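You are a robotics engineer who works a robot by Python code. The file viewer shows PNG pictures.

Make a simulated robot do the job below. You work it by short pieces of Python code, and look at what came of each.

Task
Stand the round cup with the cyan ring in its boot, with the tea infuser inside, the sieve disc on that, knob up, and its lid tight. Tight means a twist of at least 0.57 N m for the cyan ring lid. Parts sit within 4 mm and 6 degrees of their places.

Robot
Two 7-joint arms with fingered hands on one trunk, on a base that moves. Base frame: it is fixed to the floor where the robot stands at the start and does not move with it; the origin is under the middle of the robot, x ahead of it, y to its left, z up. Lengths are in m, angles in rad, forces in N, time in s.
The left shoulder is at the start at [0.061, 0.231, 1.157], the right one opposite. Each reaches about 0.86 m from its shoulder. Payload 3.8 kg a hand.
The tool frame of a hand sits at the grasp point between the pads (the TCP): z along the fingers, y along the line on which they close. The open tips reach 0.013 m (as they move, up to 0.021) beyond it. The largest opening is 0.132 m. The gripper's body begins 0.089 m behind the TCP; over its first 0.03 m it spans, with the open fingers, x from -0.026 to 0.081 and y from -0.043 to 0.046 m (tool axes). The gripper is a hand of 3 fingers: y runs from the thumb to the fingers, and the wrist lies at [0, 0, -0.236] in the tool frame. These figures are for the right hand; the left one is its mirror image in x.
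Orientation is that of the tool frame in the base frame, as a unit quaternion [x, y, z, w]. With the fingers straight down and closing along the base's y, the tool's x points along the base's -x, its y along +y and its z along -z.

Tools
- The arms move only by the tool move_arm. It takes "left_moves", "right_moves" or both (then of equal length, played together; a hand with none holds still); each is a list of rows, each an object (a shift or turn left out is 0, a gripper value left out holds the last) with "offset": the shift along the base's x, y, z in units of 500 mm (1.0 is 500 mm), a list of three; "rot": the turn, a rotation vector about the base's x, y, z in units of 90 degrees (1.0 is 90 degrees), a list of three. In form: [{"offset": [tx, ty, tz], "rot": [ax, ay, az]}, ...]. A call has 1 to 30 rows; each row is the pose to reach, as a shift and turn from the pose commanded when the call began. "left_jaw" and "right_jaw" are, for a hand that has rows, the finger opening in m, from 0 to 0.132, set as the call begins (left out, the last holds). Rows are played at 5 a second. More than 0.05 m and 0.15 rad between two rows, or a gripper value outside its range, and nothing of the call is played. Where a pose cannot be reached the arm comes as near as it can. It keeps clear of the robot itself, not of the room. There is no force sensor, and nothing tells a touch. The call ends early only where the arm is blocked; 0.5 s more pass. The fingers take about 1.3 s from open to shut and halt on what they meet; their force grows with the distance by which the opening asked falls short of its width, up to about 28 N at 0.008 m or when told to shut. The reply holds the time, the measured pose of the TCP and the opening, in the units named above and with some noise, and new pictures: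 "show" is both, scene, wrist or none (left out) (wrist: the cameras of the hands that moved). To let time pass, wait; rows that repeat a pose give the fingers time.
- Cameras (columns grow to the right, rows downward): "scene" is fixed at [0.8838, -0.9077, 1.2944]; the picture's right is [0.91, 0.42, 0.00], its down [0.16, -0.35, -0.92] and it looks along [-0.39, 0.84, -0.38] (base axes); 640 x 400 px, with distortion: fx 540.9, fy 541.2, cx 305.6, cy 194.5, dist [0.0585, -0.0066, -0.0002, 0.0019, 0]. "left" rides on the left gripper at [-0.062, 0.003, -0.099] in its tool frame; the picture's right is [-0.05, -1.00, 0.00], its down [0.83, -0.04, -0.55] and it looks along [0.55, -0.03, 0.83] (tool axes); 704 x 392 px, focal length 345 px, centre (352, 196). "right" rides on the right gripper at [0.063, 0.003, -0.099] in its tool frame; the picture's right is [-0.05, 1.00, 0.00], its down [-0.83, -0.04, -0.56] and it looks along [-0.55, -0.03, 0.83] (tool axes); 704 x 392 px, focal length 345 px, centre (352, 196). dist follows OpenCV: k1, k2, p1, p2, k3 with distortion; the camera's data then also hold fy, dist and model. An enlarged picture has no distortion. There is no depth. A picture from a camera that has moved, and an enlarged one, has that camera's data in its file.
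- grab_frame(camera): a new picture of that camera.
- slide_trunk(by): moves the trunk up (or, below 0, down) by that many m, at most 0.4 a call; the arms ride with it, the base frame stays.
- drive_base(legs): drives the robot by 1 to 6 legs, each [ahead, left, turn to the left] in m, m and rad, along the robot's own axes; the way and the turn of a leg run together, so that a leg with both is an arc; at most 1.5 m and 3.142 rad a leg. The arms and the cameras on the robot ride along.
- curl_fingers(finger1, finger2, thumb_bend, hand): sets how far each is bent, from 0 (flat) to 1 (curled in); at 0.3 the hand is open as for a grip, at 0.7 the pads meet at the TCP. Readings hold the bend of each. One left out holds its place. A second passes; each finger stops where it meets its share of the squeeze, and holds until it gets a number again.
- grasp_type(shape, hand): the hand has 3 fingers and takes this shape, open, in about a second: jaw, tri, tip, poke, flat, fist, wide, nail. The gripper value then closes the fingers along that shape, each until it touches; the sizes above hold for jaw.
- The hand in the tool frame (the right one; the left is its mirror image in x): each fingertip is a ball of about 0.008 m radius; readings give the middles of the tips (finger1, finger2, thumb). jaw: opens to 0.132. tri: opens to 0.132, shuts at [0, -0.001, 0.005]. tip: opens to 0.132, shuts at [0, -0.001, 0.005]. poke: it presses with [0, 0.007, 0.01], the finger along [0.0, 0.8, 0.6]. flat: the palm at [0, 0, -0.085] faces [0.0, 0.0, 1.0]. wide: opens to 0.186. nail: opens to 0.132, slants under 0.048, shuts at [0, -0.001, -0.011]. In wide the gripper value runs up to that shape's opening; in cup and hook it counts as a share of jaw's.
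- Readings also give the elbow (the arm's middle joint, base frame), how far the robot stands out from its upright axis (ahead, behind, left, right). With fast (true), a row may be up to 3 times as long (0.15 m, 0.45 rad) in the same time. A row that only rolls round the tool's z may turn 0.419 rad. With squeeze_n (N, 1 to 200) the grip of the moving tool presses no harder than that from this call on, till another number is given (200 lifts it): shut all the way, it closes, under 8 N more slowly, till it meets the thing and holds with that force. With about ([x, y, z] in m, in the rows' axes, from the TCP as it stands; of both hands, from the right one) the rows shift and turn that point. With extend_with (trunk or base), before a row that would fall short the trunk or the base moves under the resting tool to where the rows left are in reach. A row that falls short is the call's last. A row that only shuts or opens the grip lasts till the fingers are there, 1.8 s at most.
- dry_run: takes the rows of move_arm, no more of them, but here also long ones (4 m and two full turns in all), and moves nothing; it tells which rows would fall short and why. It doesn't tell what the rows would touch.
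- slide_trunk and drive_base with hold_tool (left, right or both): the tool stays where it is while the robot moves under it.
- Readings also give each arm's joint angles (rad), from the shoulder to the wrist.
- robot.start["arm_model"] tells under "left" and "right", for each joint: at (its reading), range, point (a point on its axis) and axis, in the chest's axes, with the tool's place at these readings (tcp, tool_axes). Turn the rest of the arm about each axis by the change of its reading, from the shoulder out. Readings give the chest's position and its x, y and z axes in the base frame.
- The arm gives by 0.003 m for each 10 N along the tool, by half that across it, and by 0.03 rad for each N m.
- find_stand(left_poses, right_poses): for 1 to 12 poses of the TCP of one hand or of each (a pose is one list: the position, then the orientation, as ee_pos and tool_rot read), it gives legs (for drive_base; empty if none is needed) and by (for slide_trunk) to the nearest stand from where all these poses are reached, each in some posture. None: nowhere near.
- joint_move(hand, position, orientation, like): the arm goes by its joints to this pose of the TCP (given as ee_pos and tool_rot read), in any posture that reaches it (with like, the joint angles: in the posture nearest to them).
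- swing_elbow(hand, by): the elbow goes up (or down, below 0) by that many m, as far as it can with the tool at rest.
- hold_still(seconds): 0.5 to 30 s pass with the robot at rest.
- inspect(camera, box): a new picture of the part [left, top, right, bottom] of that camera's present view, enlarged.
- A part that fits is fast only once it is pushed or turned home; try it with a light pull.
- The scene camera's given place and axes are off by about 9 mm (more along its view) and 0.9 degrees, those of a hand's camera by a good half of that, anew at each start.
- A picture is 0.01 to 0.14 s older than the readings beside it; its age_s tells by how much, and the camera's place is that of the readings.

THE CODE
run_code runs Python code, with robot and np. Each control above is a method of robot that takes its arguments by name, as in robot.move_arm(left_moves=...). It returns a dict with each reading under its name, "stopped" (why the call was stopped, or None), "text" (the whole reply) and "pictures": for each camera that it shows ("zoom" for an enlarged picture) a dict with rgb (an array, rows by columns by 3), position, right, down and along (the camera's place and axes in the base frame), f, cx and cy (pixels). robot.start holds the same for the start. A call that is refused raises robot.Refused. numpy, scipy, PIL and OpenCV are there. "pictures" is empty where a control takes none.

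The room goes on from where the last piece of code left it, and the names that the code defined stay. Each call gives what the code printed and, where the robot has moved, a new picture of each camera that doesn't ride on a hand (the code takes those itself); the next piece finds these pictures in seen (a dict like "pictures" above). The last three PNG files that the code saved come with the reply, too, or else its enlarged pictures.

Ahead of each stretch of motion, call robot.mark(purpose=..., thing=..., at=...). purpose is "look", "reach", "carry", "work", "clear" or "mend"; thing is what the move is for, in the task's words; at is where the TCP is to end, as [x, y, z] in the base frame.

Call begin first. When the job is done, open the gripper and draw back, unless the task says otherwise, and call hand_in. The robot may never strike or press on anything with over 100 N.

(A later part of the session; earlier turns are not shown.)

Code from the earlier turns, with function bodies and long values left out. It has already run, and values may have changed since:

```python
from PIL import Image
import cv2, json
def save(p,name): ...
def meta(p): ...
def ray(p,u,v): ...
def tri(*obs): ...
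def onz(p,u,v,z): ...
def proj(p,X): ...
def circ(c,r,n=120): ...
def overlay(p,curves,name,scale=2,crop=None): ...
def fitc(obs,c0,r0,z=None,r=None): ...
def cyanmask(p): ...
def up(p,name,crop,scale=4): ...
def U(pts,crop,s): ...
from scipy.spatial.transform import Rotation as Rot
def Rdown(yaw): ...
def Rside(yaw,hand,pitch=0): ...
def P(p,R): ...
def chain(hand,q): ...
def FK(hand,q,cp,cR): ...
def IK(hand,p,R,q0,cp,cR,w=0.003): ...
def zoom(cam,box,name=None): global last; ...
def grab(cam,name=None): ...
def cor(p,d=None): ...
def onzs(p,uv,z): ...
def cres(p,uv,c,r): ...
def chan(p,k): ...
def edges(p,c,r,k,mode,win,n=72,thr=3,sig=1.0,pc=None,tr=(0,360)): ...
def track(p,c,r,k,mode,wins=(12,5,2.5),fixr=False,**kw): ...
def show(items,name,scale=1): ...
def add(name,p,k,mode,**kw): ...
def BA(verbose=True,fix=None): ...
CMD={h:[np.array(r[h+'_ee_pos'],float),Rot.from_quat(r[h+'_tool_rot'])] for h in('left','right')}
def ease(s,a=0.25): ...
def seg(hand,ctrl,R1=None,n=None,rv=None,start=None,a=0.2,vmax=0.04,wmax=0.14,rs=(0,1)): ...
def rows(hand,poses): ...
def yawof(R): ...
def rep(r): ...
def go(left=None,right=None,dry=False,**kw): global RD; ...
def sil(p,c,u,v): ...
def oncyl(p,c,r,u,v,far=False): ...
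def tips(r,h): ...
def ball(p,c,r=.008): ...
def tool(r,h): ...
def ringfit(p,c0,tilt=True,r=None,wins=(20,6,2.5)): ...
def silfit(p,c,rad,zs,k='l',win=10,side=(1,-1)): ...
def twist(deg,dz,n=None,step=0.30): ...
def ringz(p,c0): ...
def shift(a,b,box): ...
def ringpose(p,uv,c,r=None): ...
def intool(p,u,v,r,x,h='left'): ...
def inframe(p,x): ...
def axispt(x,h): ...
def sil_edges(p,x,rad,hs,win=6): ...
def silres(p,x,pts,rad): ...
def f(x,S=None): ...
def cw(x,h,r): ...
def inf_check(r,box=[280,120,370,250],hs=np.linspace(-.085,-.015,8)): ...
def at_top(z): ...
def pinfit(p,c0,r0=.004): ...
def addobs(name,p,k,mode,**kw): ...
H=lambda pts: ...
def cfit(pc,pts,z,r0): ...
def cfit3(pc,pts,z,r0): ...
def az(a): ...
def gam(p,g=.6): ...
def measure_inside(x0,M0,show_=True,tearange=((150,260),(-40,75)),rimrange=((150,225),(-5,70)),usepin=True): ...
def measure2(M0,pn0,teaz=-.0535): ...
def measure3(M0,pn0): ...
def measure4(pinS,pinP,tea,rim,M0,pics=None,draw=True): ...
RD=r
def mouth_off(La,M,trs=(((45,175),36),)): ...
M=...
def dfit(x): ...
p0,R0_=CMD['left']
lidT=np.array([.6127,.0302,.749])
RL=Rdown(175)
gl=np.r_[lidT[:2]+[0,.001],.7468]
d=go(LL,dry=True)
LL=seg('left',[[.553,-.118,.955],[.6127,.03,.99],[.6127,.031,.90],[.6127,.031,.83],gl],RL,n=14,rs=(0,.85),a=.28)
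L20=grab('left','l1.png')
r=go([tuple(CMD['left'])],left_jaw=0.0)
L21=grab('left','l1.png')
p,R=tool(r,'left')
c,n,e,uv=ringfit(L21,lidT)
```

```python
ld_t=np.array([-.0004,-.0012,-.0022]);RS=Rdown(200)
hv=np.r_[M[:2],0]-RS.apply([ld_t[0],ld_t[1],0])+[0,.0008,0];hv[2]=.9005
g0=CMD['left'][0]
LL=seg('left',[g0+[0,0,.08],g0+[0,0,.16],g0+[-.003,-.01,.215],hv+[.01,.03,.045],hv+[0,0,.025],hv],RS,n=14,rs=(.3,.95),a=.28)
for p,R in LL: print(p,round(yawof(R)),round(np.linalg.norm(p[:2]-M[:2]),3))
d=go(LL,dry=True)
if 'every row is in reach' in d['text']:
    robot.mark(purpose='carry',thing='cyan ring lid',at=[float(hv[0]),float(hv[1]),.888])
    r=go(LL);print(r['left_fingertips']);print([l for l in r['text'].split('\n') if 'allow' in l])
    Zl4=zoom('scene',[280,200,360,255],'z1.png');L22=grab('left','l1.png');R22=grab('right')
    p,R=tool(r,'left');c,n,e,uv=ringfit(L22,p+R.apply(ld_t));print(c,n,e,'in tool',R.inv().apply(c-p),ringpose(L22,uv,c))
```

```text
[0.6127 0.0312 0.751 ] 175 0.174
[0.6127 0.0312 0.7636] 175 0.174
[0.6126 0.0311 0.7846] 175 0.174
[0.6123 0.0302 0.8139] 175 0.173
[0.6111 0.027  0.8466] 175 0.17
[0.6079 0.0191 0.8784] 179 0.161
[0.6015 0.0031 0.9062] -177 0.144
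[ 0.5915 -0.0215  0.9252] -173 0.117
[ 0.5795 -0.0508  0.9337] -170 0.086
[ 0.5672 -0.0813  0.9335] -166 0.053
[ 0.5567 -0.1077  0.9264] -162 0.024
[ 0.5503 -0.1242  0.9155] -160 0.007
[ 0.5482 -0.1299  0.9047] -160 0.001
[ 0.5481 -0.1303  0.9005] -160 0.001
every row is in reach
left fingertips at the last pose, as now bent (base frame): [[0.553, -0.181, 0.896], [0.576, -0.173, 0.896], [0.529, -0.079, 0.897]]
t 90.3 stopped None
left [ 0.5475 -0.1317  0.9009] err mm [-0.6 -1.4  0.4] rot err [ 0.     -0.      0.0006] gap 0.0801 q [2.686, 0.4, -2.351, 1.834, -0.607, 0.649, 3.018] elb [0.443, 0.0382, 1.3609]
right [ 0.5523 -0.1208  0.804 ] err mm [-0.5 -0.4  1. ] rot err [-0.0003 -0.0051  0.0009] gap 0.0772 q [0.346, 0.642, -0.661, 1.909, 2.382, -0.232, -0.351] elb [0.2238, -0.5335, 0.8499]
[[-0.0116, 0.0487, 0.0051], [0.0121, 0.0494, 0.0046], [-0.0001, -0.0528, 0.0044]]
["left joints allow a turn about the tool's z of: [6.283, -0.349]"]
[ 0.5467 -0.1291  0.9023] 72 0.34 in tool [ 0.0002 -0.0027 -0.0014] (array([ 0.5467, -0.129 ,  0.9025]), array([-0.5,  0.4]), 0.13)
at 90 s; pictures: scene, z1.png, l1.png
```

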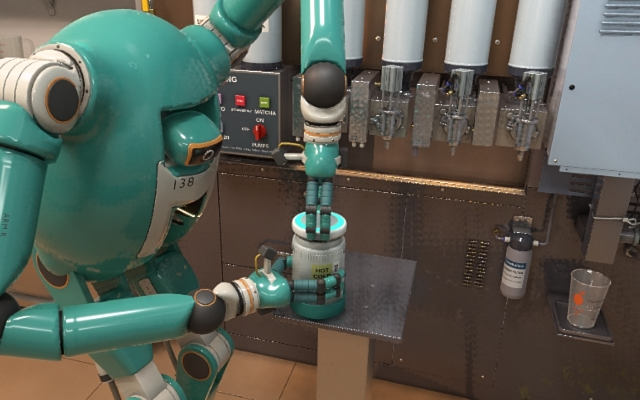

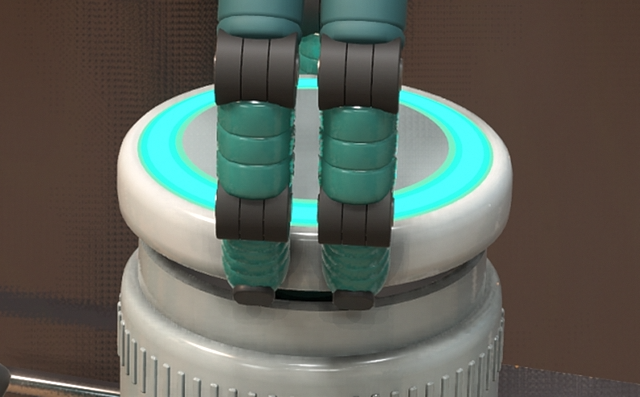

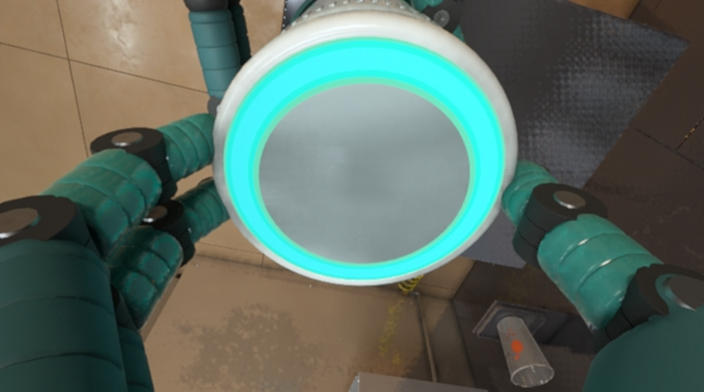

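```python
p0,R0_=CMD['left'];q0=p0+[.0004,-.0002,0]
r=go([(np.r_[q0[:2],z],R0_) for z in(.898,.894,.890,.8875,.8865)]);print(r['left_fingertips'],r['right_fingertips'])
Zl5=zoom('scene',[280,200,360,255],'z1.png');L23=grab('left');R23=grab('right','r1.png')
p,R=tool(r,'left');c,n,e,uv=ringfit(L23,p+R.apply(ld_t));print(c,n,e,'in tool',R.inv().apply(c-p),ringpose(L23,uv,c))
print('scene lid z',ringz(Zl5,np.r_[M[:2],.8905]))
```

```text
t 91.5 stopped None
left [ 0.5487 -0.1307  0.8924] err mm [ 0.2 -0.2  5.9] rot err [ 0.0023 -0.0016  0.0006] gap 0.0802 q [2.67, 0.382, -2.358, 1.824, -0.611, 0.637, 3.021] elb [0.4432, 0.0338, 1.3526]
right [ 0.5522 -0.121   0.804 ] err mm [-0.6 -0.6  1. ] rot err [-0.0021 -0.0077  0.0016] gap 0.0773 q [0.346, 0.641, -0.661, 1.906, 2.382, -0.234, -0.351] elb [0.2238, -0.5335, 0.8499]
[[-0.0116, 0.0487, 0.0051], [0.0121, 0.0494, 0.0046], [-0.0001, -0.0528, 0.0044]] [[0.0119, 0.0477, 0.0041], [-0.0122, 0.0487, 0.0043], [0.0002, -0.047, 0.0037]]
[ 0.5481 -0.1308  0.898 ] 72 0.26 in tool [-0.0006 -0.0001 -0.0056] (array([ 0.5481, -0.1308,  0.898 ]), array([0.1, 0.3]), 0.21)
scene lid z (array([0.    , 0.8958]), 49)
at 91 s; pictures: scene, z1.png, r1.png
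```

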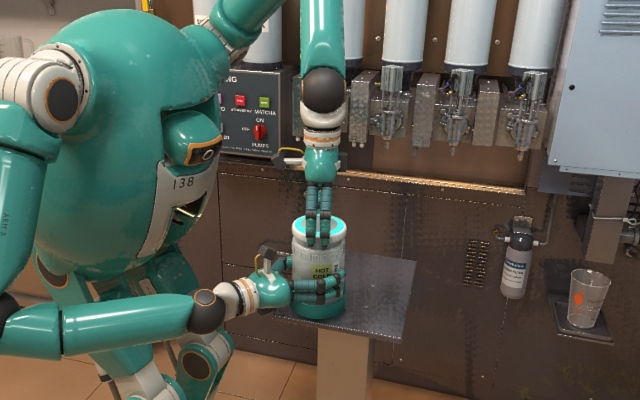

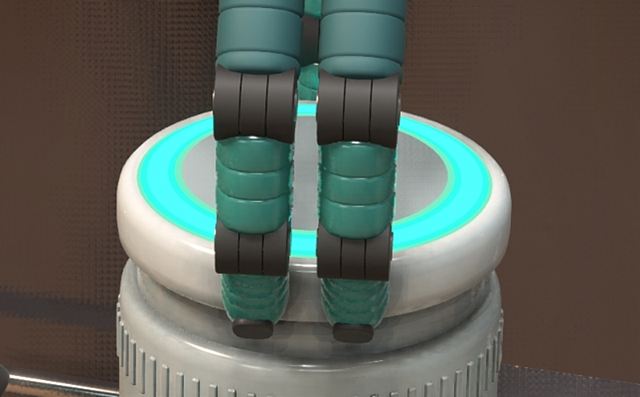

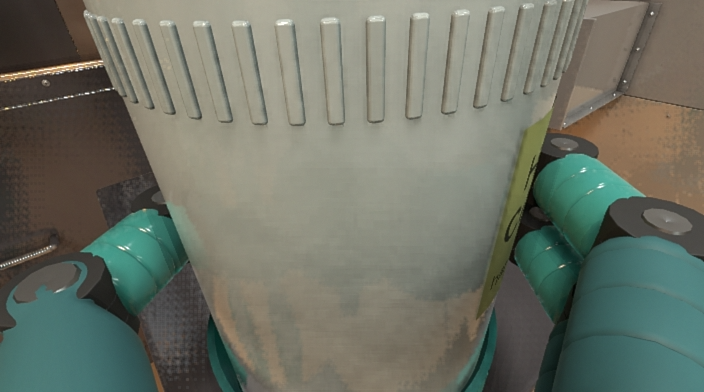

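```python
def twist2(deg,d,n=None,step=.14):
    p0,R0_=CMD['left'];n=n or max(2,int(np.ceil(abs(np.radians(deg))/step/.8)))
    return [(p0+np.array(d)*s,Rot.from_euler('z',deg*s,degrees=True)*R0_) for s in ease(np.arange(1,n+1)/n,.2)]
robot.mark(purpose='work',thing='cyan ring lid',at=[.548,-.130,.887])
def lidstate(r,z0):
    global Zl6,R24,L24
    Zl6=zoom('scene',[280,200,360,255],'z1.png');L24=grab('left');R24=grab('right')
    p,R=tool(r,'left');c,n,e,uv=ringfit(L24,p+R.apply([0,0,-.005]));print('lid',c,n,e,'in tool',R.inv().apply(c-p),ringpose(L24,uv,c)[1:])
    print('scene lid z',ringz(Zl6,np.r_[M[:2],z0]),'yaw',round(yawof(R),1),[l for l in r['text'].split('\n') if 'allow' in l])
    Image.fromarray(np.vstack([R23['rgb'],R24['rgb']])).save('r1.png')
r=go(twist2(-90,-.0005*az(23)+.001*az(113)+[0,0,.0005],step=.25));print(r['left_fingertips'],r['right_fingertips'])
lidstate(r,.893)
```

```text
t 93.6 stopped None
left [ 0.5474 -0.1443  0.8973] err mm [ -0.2 -14.5  10.3] rot err [-0.0369  0.0136  0.0524] gap 0.0711 q [2.466, 0.548, -2.075, 1.82, -0.995, 0.834, 1.777] elb [0.4793, 0.0939, 1.3145]
right [ 0.5507 -0.1088  0.8065] err mm [-2.1 11.6  3.5] rot err [-0.0214 -0.0336 -0.0382] gap 0.0621 q [0.351, 0.62, -0.695, 1.932, 2.346, -0.15, -0.37] elb [0.2229, -0.5261, 0.8481]
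[[-0.0122, 0.0546, 0.0042], [0.012, 0.043, 0.0041], [0.0001, -0.0407, 0.0034]] [[0.0117, 0.0331, 0.0044], [-0.0116, 0.034, 0.0029], [0.0003, -0.043, 0.0038]]
lid [ 0.534  -0.1283  0.901 ] 39 0.51 in tool [-0.0199  0.0062 -0.0041] (array([-6.6, -0.2]), 0.12)
scene lid z (array([-0.0082,  0.8988]), 15) yaw 113.0 ["left joints allow a turn about the tool's z of: [4.887, -1.92]"]
at 94 s; pictures: scene, z1.png, r1.png
```

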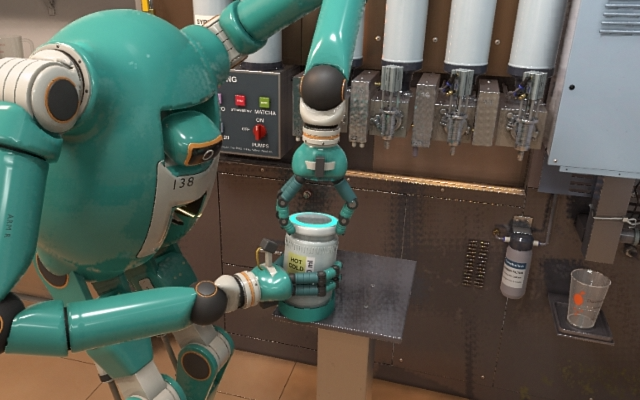

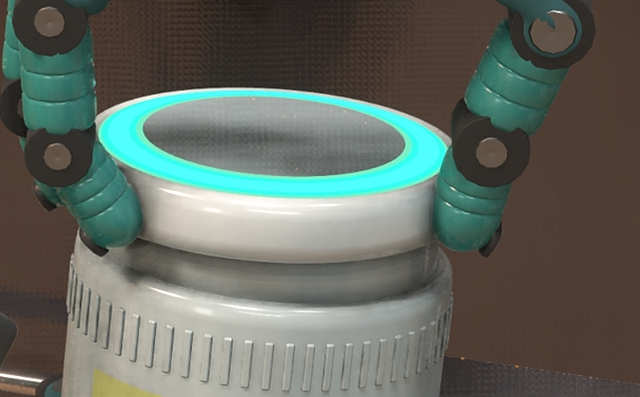

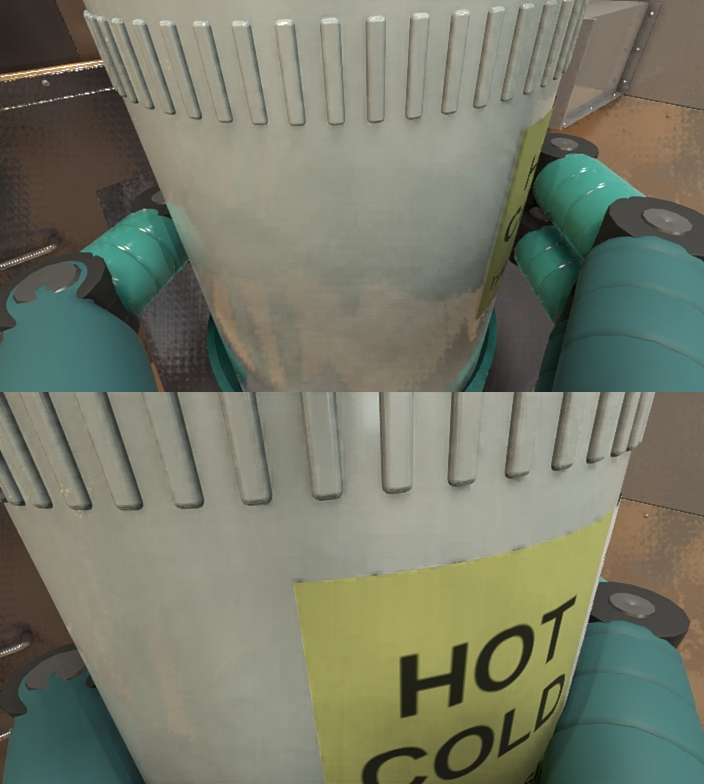

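```python
Zw=zoom('scene',[250,195,380,335],'z1.png');Zw2=zoom('scene',[262,275,360,335],'z2.png');save(L24,'l1.png')
print(RD['text'])
```

```text
t: 93.6
left_ee_pos: [0.5474, -0.1443, 0.8973]
left_tool_rot: [0.834, -0.552, 0.005, 0.019]
left_finger_gap: 0.0711
left_shape: jaw
left_bend: [0.42, 0.49, 0.51]
left_fingertips: [[-0.0122, 0.0546, 0.0042], [0.012, 0.043, 0.0041], [0.0001, -0.0407, 0.0034]]
left_joint angles: [2.466, 0.548, -2.075, 1.82, -0.995, 0.834, 1.777]
left_elbow: [0.4793, 0.0939, 1.3145]
right_ee_pos: [0.5507, -0.1088, 0.8065]
right_tool_rot: [0.612, 0.354, 0.625, -0.329]
right_finger_gap: 0.0621
right_shape: jaw
right_bend: [0.54, 0.55, 0.49]
right_fingertips: [[0.0117, 0.0331, 0.0044], [-0.0116, 0.034, 0.0029], [0.0003, -0.043, 0.0038]]
right_joint angles: [0.351, 0.62, -0.695, 1.932, 2.346, -0.15, -0.37]
right_elbow: [0.2229, -0.5261, 0.8481]
left joints allow a turn about the tool's z of: [4.887, -1.92]
trunk travel left (down, up): [-0.427, 0.055]
robot x, y, heading: [0.1352, -0.1169, -0.001]
stands out: [0.481, 0.28, 0.3, 0.482]
chest position: [0.1586, -0.119, 1.1316]
chest axes: [[0.9431, -0.001, -0.3326], [0.0009, 1.0, -0.0003], [0.3326, 0.0, 0.9431]]
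at 94 s; pictures: z1.png, z2.png, l1.png
```

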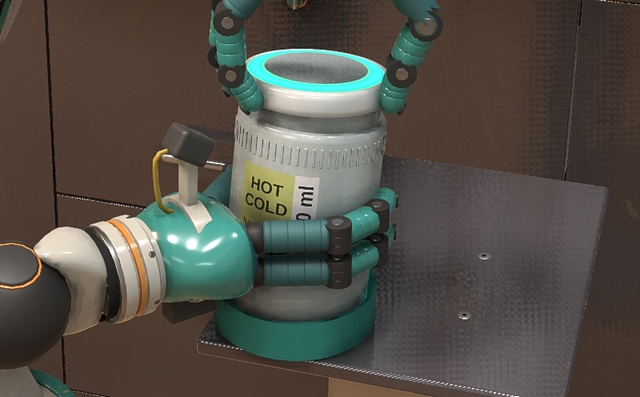

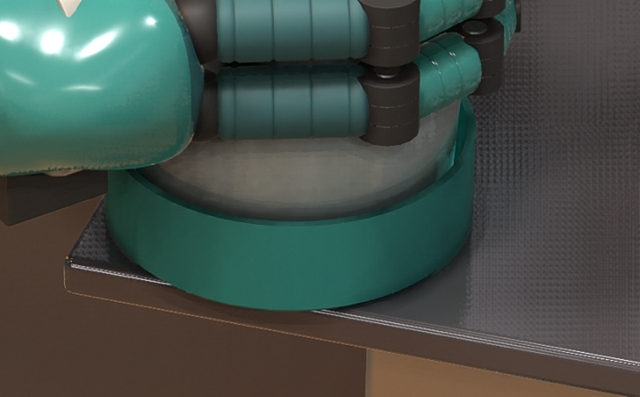

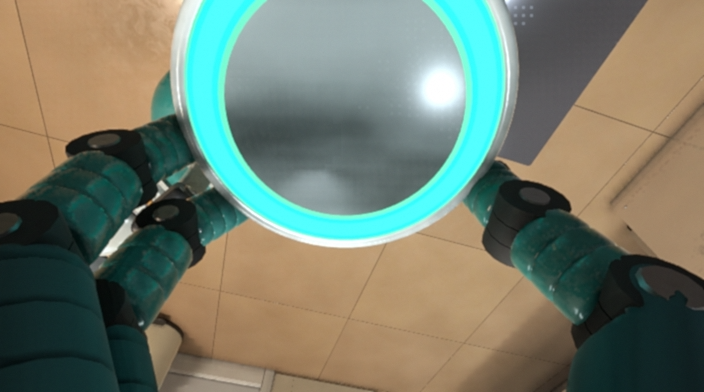

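```python
pl,Rl=tool(RD,'left');pr,Rr=tool(RD,'right')
robot.mark(purpose='mend',thing='round cup with the cyan ring',at=[float(a) for a in pr])
r=go(seg('left',[pl+[0,.001,-.001]],Rl,n=4),seg('right',[pr+[.001,0,-.001]],Rr,n=4));print(r['left_fingertips'],r['right_fingertips'])
Zw=zoom('scene',[250,195,380,335],'z1.png');L25=grab('left','l1.png');R25=grab('right','r1.png')
p,R=tool(r,'left');c,n,e,uv=ringfit(L25,p+R.apply([-.02,.006,-.004]));print('lid',c,n,e,'in tool',R.inv().apply(c-p),ringpose(L25,uv,c))
```

```text
t 95.1 stopped None
left [ 0.5468 -0.1466  0.8982] err mm [-0.6 -3.3  1.9] rot err [-0.01    0.0069  0.0133] gap 0.0708 q [2.463, 0.553, -2.068, 1.822, -0.99, 0.831, 1.784] elb [0.4821, 0.0977, 1.3123]
right [ 0.5512 -0.1086  0.8064] err mm [-0.5  0.2  0.9] rot err [-0.0059 -0.0067 -0.0102] gap 0.0603 q [0.346, 0.613, -0.696, 1.939, 2.332, -0.131, -0.374] elb [0.2243, -0.5268, 0.8452]
[[-0.0127, 0.0525, 0.0047], [0.0123, 0.0399, 0.0042], [-0.0001, -0.0429, 0.0034]] [[0.0124, 0.0347, 0.0037], [-0.0116, 0.034, 0.0029], [0.0003, -0.0413, 0.0026]]
lid [ 0.5335 -0.1279  0.9004] 41 0.58 in tool [-0.0224  0.0047 -0.0028] (array([ 0.533 , -0.1239,  0.9006]), array([-6.5, -0.4]), 0.09)
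at 95 s; pictures: scene, z1.png, l1.png, r1.png
```

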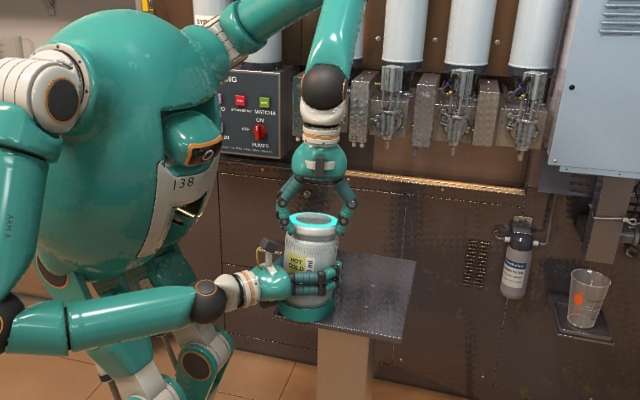

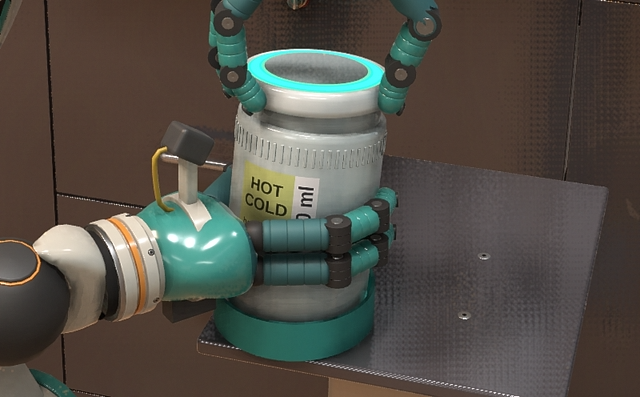

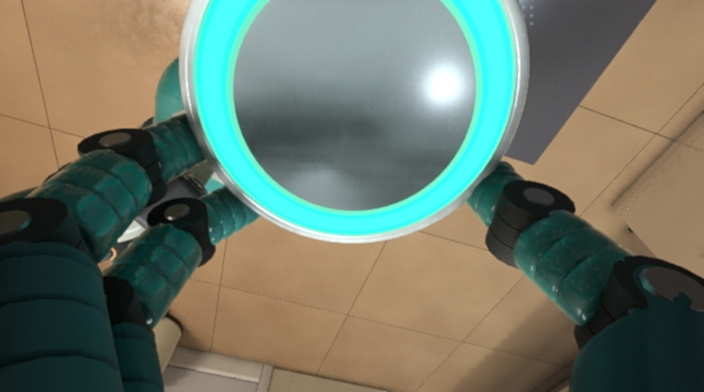

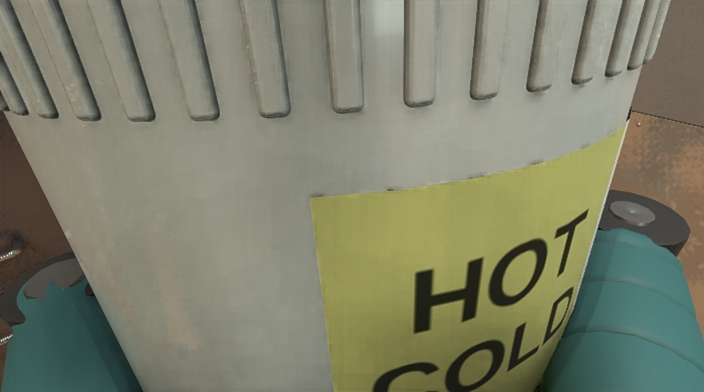

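```python
robot.mark(purpose='mend',thing='cyan ring lid',at=[.545,-.125,.935])
r=go([tuple(CMD['left'])],left_jaw=0.128);print(r['left_fingertips'],r['right_fingertips'])
r=go(seg('left',[CMD['left'][0]+[0,0,.03],[.555,-.112,.94]],Rdown(125),n=5))
Zw=zoom('scene',[250,195,380,335],'z1.png');L25=grab('left','l1.png');Zn9=zoom('scene',[275,200,355,255],'z2.png')
p,R=tool(r,'left');c,n,e,uv=ringfit(L25,np.array([.533,-.126,.9005]));print('lid',c,n,e,ringpose(L25,uv,c))
```

```text
t 96.6 stopped None
left [ 0.5473 -0.1437  0.8963] err mm [-0.1 -0.4  0. ] rot err [-0.0028 -0.0006 -0.0027] gap 0.1274 q [2.463, 0.552, -2.073, 1.827, -1.002, 0.829, 1.777] elb [0.4827, 0.0953, 1.3148]
right [ 0.5524 -0.109   0.8047] err mm [ 0.7 -0.2 -0.8] rot err [ 0.0052 -0.0035  0.0026] gap 0.0601 q [0.342, 0.607, -0.684, 1.927, 2.339, -0.162, -0.375] elb [0.2221, -0.5245, 0.8458]
[[-0.0118, 0.0736, 0.005], [0.0122, 0.0731, 0.0052], [0.0, -0.0734, 0.004]] [[0.0118, 0.0342, 0.0042], [-0.0116, 0.034, 0.0029], [0.0003, -0.0413, 0.0026]]
t 98.1 stopped None
left [ 0.5548 -0.1131  0.9403] err mm [-0.2 -1.1  0.3] rot err [-0.0017  0.0054  0.0013] gap 0.1275 q [2.559, 0.642, -2.098, 1.855, -0.92, 0.916, 1.899] elb [0.4661, 0.1216, 1.3459]
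right [ 0.5524 -0.1089  0.8046] err mm [ 0.7 -0.1 -0.9] rot err [ 0.004  -0.0042  0.0014] gap 0.0601 q [0.342, 0.607, -0.684, 1.927, 2.339, -0.162, -0.374] elb [0.2221, -0.5245, 0.8458]
lid [ 0.5331 -0.1273  0.8998] 50 0.87 (array([ 0.5327, -0.1251,  0.8989]), array([-6.2, -0.8]), 0.08)
at 98 s; pictures: scene, z1.png, l1.png, z2.png
```

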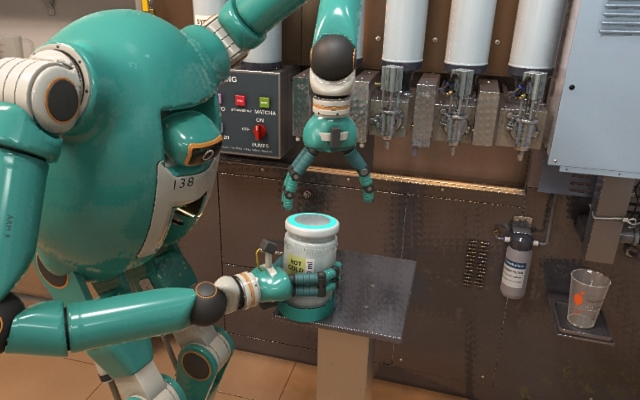

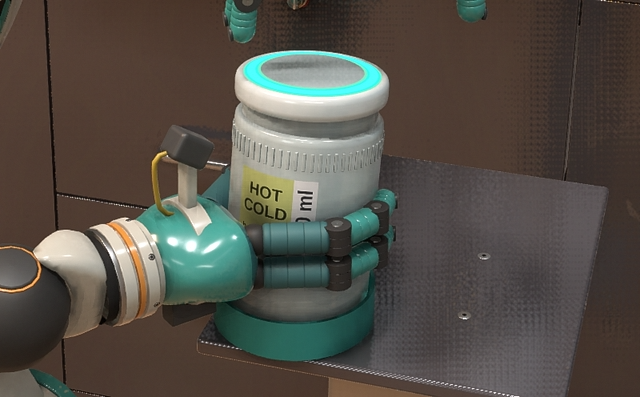

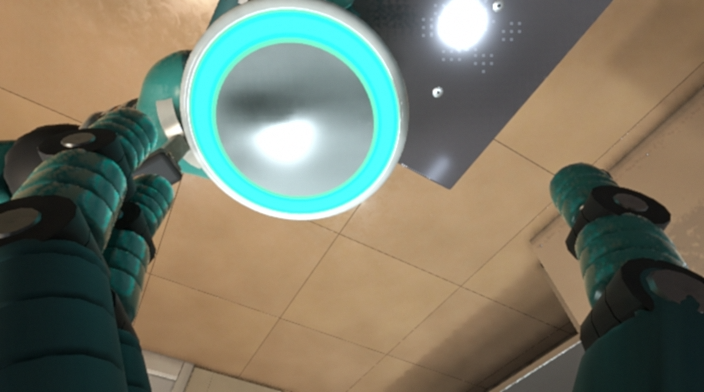

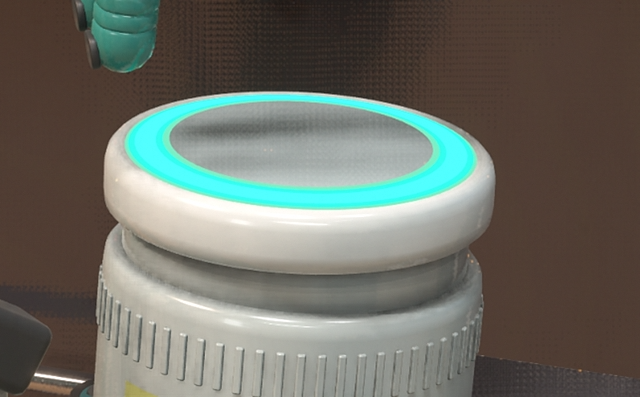

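```python
print(CMD)
S=grab('scene','s.png')
Z=zoom('scene',[240,185,400,345],'z.png')
Rr=grab('right','r.png')
```

```text
{'left': [array([ 0.555, -0.112,  0.94 ]), Rotation.from_matrix(array([[ 0.5736, -0.8192, -0.    ],
                            [-0.8192, -0.5736,  0.    ],
                            [-0.    ,  0.    , -1.    ]]))], 'right': [array([ 0.5517, -0.1088,  0.8055]), Rotation.from_matrix(array([[-0.0332,  0.8456,  0.5327],
                            [ 0.0221, -0.5323,  0.8463],
                            [ 0.9992,  0.0399, -0.001 ]]))]}
at 98 s; pictures: s.png, z.png, r.png
```

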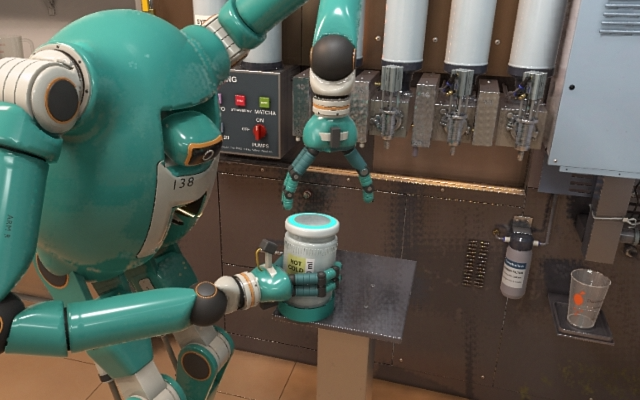

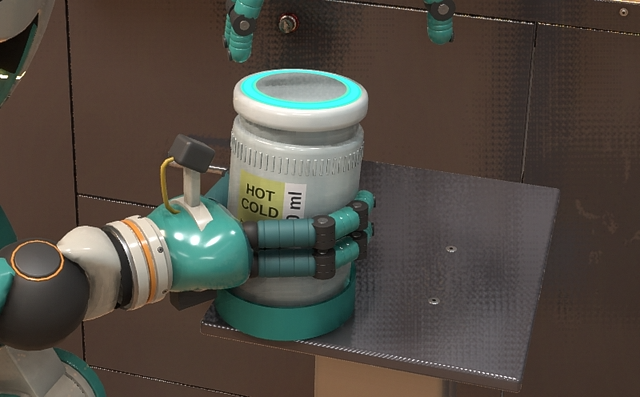

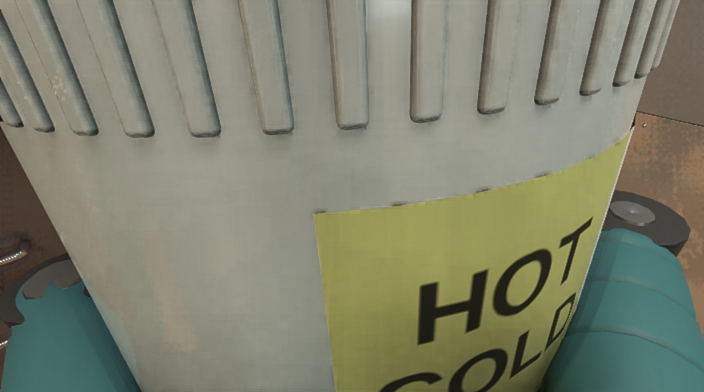

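```python
L=grab('left','l.png')
c,n,e,uv=ringfit(L,np.array([0.533,-0.125,0.899]));print(c,n,e,ringpose(L,uv,c))
print(L['rd'].keys())
print({k:v for k,v in L['rd'].items() if 'right' in k})
print(RD['text'])
Zl=zoom('scene',[275,200,350,250],'z1.png')
Zb=zoom('scene',[270,280,350,335],'z2.png')
```

```text
[ 0.5331 -0.1269  0.9   ] 44 0.82 (array([ 0.5327, -0.1252,  0.8988]), array([-6.1, -0.8]), 0.08)
dict_keys(['stopped', 'taken'])
{}
t: 98.1
left_ee_pos: [0.5548, -0.1131, 0.9403]
left_tool_rot: [0.887, -0.461, -0.002, 0.002]
left_finger_gap: 0.1275
left_shape: jaw
left_bend: [0.31, 0.31, 0.32]
left_fingertips: [[-0.0124, 0.0721, 0.0048], [0.0122, 0.0731, 0.0052], [0.0, -0.0734, 0.004]]
left_joint angles: [2.559, 0.642, -2.098, 1.855, -0.92, 0.916, 1.899]
left_elbow: [0.4661, 0.1216, 1.3459]
right_ee_pos: [0.5524, -0.1089, 0.8046]
right_tool_rot: [0.61, 0.354, 0.627, -0.33]
right_finger_gap: 0.0601
right_shape: jaw
right_bend: [0.54, 0.55, 0.49]
right_fingertips: [[0.0118, 0.0342, 0.0042], [-0.0116, 0.034, 0.0029], [0.0003, -0.0413, 0.0026]]
right_joint angles: [0.342, 0.607, -0.684, 1.927, 2.339, -0.162, -0.374]
right_elbow: [0.2221, -0.5245, 0.8458]
left joints allow a turn about the tool's z of: [5.061, -1.745]
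trunk travel left (down, up): [-0.427, 0.055]
robot x, y, heading: [0.1352, -0.1169, -0.001]
stands out: [0.491, 0.28, 0.308, 0.48]
chest position: [0.1608, -0.1199, 1.1319]
chest axes: [[0.9428, -0.0009, -0.3333], [0.0009, 1.0, 0.0001], [0.3333, -0.0004, 0.9428]]
at 98 s; pictures: l.png, z1.png, z2.png
```

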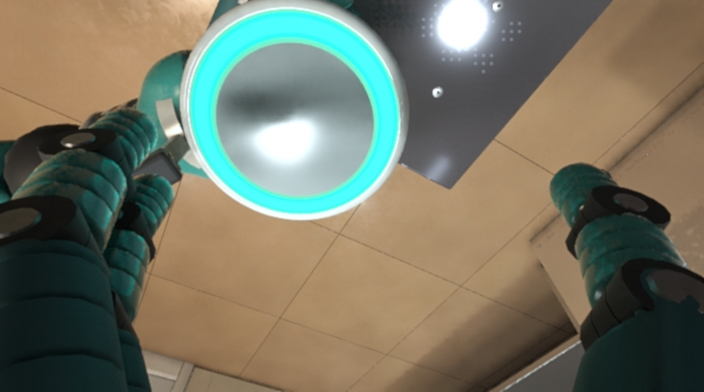

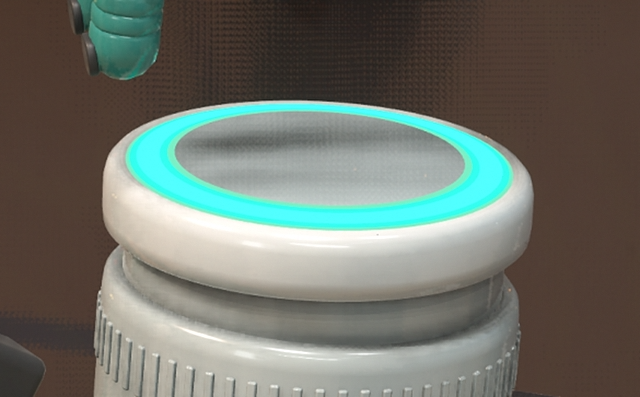

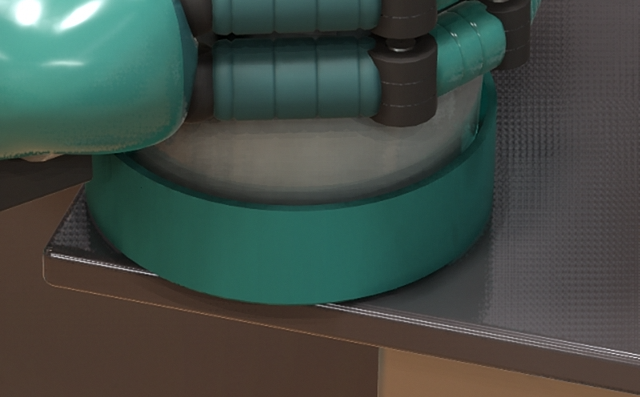

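```python
p0,R0_=CMD['right']
P=np.array([0.529,-0.0955,0.7345]);dR=Rot.from_rotvec(np.radians([6.1,0.8,0]))
sh=np.array([0.018,0.022,0.0012])
rr=[]
for s in ease(np.arange(1,9)/8,.25):
    a=min(1,s*1.4);Rk=Rot.from_rotvec(dR.as_rotvec()*a)
    rr.append((P+Rk.apply(p0-P)+sh*np.array([s,s,min(1,3*s)]),Rk*R0_))
print(rr[-1][0])
robot.mark(purpose='mend',thing='round cup with the cyan ring',at=rr[-1][0].tolist())
r=go(right=rr)
L=grab('left','l.png')
c,n,e,uv=ringfit(L,np.array([0.553,-0.120,0.896]));print(c,n,e,ringpose(L,uv,c))
Z=zoom('scene',[240,185,400,345],'z.png')
Zl=zoom('scene',[290,195,365,245],'z1.png')
```

```text
[ 0.5707 -0.0943  0.8046]
t 99.9 stopped None
left [ 0.5543 -0.1133  0.9405] err mm [-0.7 -1.3  0.5] rot err [-0.0017  0.0054 -0.0005] gap 0.1275 q [2.559, 0.642, -2.098, 1.855, -0.92, 0.916, 1.899] elb [0.4661, 0.1216, 1.3459]
right [ 0.5674 -0.0959  0.8056] err mm [-3.3 -1.6  1. ] rot err [-0.0044  0.0003 -0.0009] gap 0.0599 q [0.335, 0.478, -0.606, 1.815, 2.365, -0.288, -0.4] elb [0.2162, -0.4869, 0.8253]
[ 0.551  -0.1222  0.8969] 72 0.22 (array([ 0.5511, -0.1221,  0.8968]), array([-0.5,  0.5]), 0.09)
at 100 s; pictures: scene, l.png, z.png, z1.png
```

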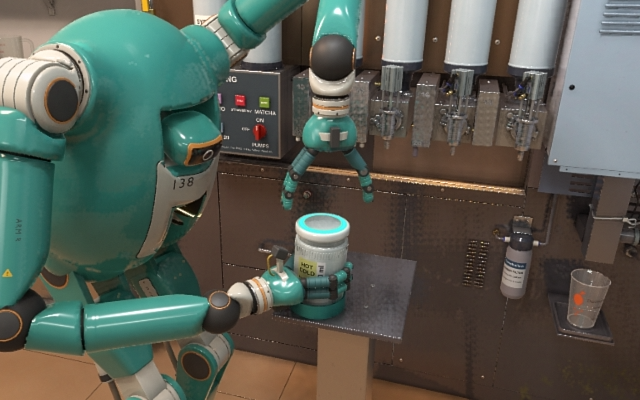

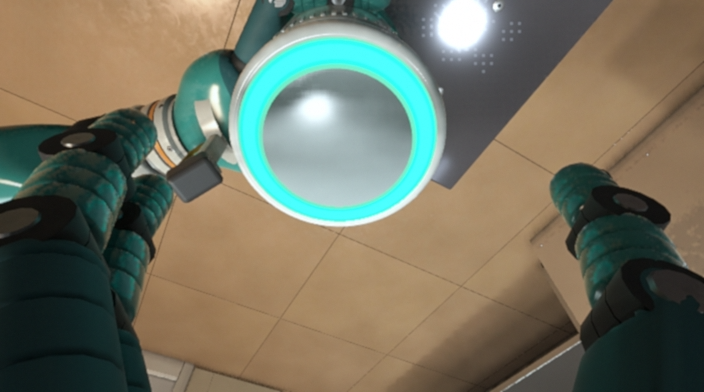

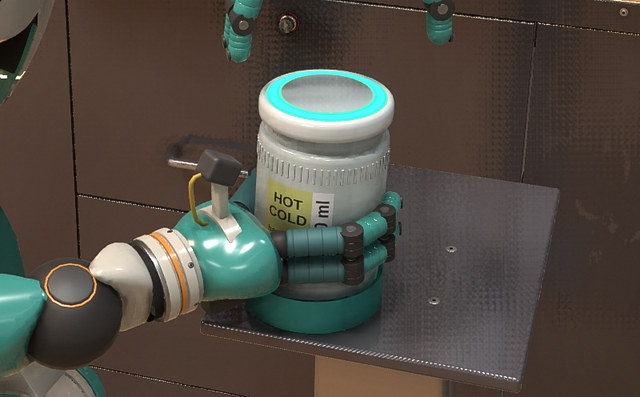

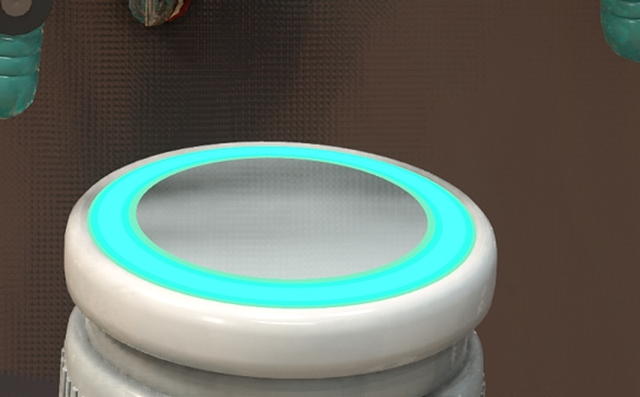

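```python
Zl=zoom('scene',[285,205,360,255],'z1.png')
cl=np.array([0.5511,-0.1221,0.8968])
print('lid');silfit(Zl,cl,0.048,[0.890,0.888,0.886])
print('neck');silfit(Zl,cl,0.0426,[0.876,0.874],win=14)
print('body');silfit(Zl,cl,0.047,[0.864,0.862,0.860],win=14)
print(ringz(Zl,cl))
overlay(cor(Zl),[circ(cl,0.0426),circ(cl-[0,0,.016],.048),circ(np.r_[cl[:2],.869],.0426),circ(np.r_[cl[:2],.859],.047)],'o1.png',2)
LZ=zoom('left',[200,0,480,160],'lz.png')
```

```text
lid
z 0.89 right/left r [0.0474, 0.0488] shift right mm -0.7 along [0.9227 0.3856]
z 0.888 right/left r [0.0474, 0.0488] shift right mm -0.7 along [0.9227 0.3856]
z 0.886 right/left r [0.0474, 0.0488] shift right mm -0.7 along [0.9227 0.3856]
neck
z 0.876 right/left r [0.0457, 0.0457] shift right mm 0.0 along [0.9227 0.3856]
z 0.874 right/left r [0.0445, 0.0453] shift right mm -0.4 along [0.9227 0.3856]
body
z 0.864 right/left r [0.0454, 0.0494] shift right mm -2.0 along [0.9227 0.3856]
z 0.862 right/left r [0.0456, 0.0495] shift right mm -1.95 along [0.9227 0.3856]
z 0.86 right/left r [0.0458, 0.0496] shift right mm -1.9 along [0.9227 0.3856]
(array([-0.0009,  0.8957]), 44)
at 100 s; pictures: z1.png, o1.png, lz.png
```

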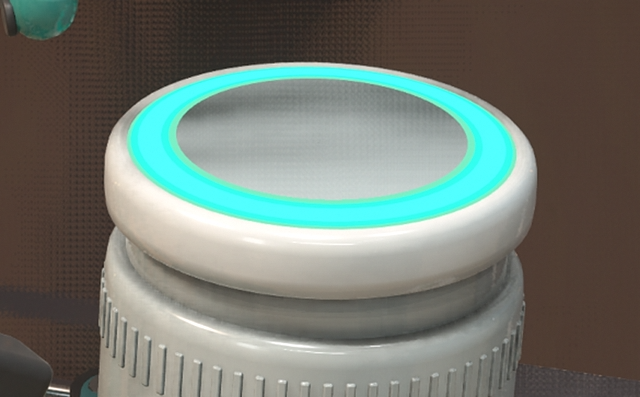

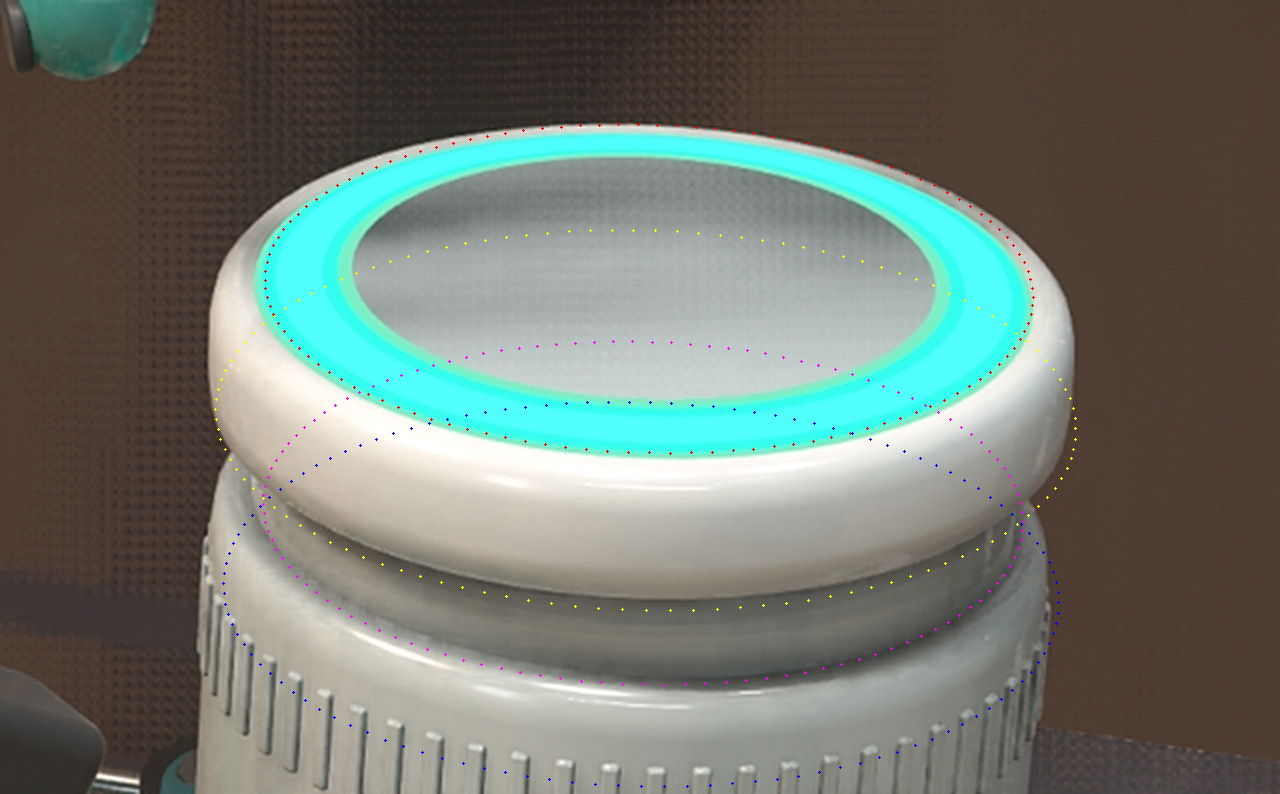

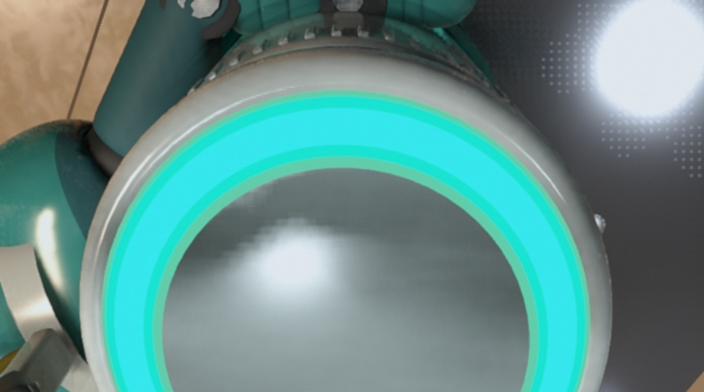

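```python
LZ=zoom('left',[270,0,400,60],'lz.png')
g=np.clip((np.asarray(LZ['rgb'])/255.)**0.55*255,0,255);LZg=dict(LZ);LZg['rgb']=g
cb=cl[:2]-0.0013*np.array([.9227,.3856])
overlay(cor(LZg),[circ(cl,0.0426,400),circ(cl-[0,0,.011],.048,400),circ(np.r_[cb,.860],.047,400),circ(np.r_[cb,.844],.047,400),circ(np.r_[cb,.865],.047,400)],'o1.png',2)
Zc=zoom('scene',[280,225,365,280],'z1.png')
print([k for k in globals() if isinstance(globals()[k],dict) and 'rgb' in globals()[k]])
```

```text
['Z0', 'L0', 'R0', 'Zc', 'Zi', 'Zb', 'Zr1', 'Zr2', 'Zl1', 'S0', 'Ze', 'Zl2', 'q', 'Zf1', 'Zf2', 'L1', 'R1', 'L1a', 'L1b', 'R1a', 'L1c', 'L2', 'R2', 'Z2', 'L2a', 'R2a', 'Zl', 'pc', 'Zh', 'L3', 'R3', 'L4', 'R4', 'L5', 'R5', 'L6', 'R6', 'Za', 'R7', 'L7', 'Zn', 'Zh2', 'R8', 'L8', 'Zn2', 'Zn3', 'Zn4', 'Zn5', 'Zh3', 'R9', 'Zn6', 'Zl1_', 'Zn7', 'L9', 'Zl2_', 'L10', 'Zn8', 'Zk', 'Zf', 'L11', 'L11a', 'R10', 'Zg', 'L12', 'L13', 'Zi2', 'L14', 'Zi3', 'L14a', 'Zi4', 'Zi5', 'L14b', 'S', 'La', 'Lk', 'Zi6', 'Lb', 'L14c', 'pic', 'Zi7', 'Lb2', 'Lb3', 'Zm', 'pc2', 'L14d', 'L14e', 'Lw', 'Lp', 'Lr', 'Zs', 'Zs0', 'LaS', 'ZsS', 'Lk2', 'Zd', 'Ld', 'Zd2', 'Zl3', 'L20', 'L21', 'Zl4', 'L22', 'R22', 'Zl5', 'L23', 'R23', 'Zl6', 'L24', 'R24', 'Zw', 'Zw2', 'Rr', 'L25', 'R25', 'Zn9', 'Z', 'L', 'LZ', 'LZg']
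at 100 s; pictures: lz.png, o1.png, z1.png
```

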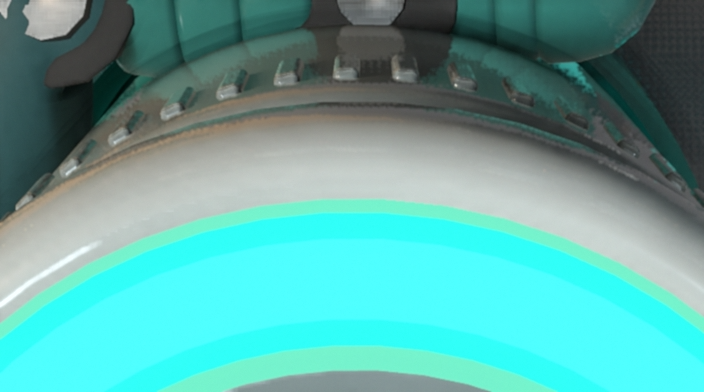

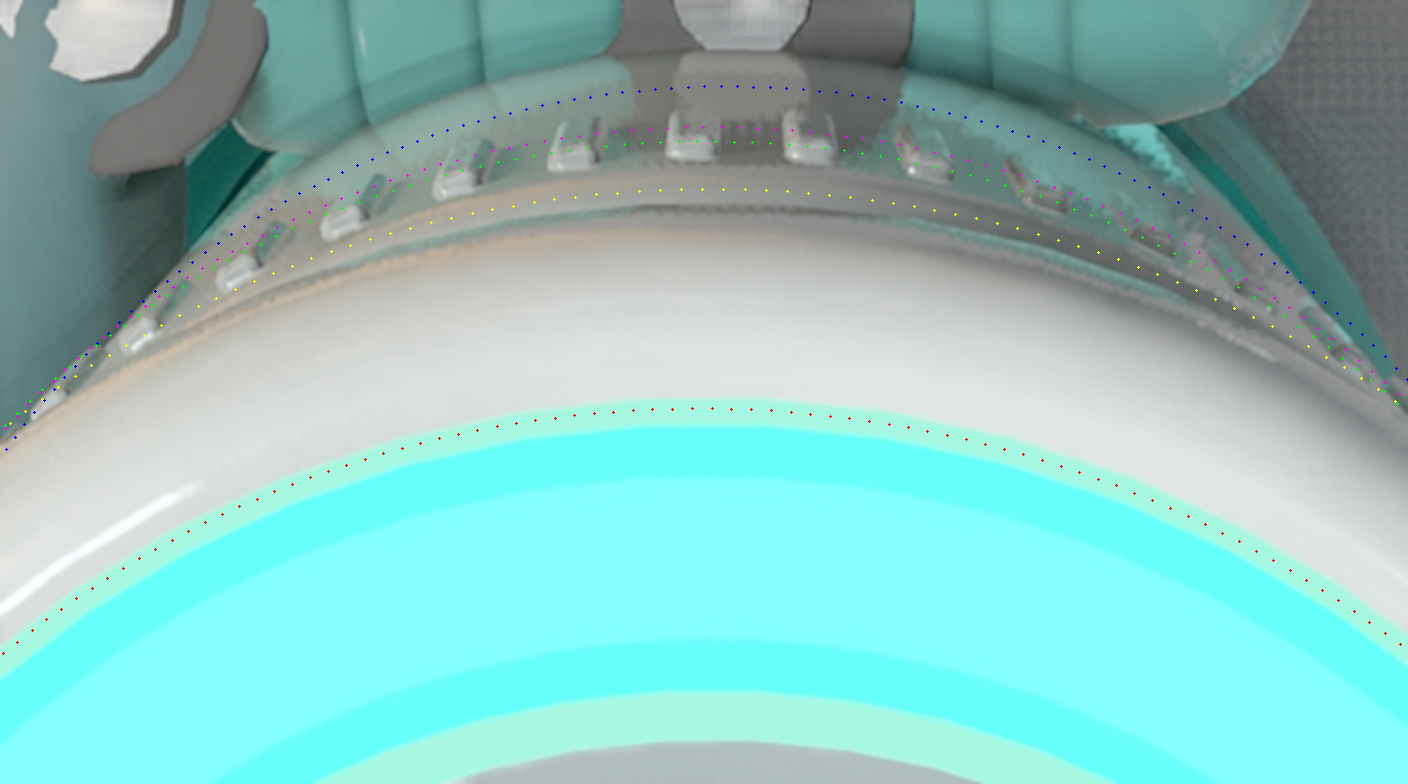

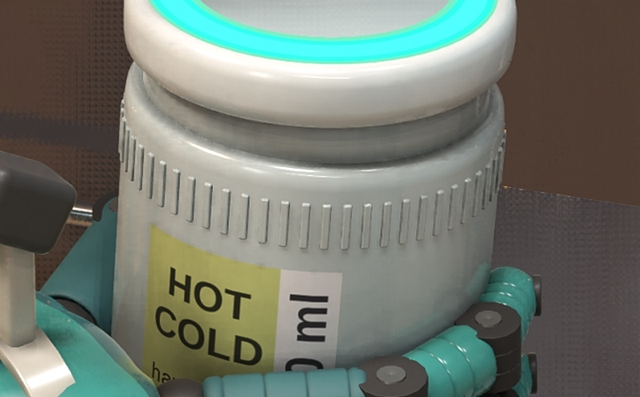

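```python
def mont(names,fn,cols=3,w=520):
    ims=[]
    for k in names:
        im=np.asarray(globals()[k]['rgb']).astype(np.uint8);im=cv2.resize(im,(w,int(w*.625)));im=np.ascontiguousarray(im)
        cv2.putText(im,k,(5,20),0,.7,(255,0,0),2);ims.append(im)
    while len(ims)%cols: ims.append(ims[0]*0)
    Image.fromarray(np.vstack([np.hstack(ims[i:i+cols]) for i in range(0,len(ims),cols)])).save(fn)
mont(['Zn','Zn2','Zn3','Zn4','Zn5','Zn6','Zn7','Zn8','Zl1_'],'m1.png')
mont(['Zl2_','Zm','Zs','Zd','Zd2','Zl3','Zl4','Zl5','Zl6'],'m2.png')
mont(['L9','L10','L20','L21','L22','L23','Ld','La','Lk2'],'m3.png')
```

```text
at 100 s; pictures: m1.png, m2.png, m3.png
```

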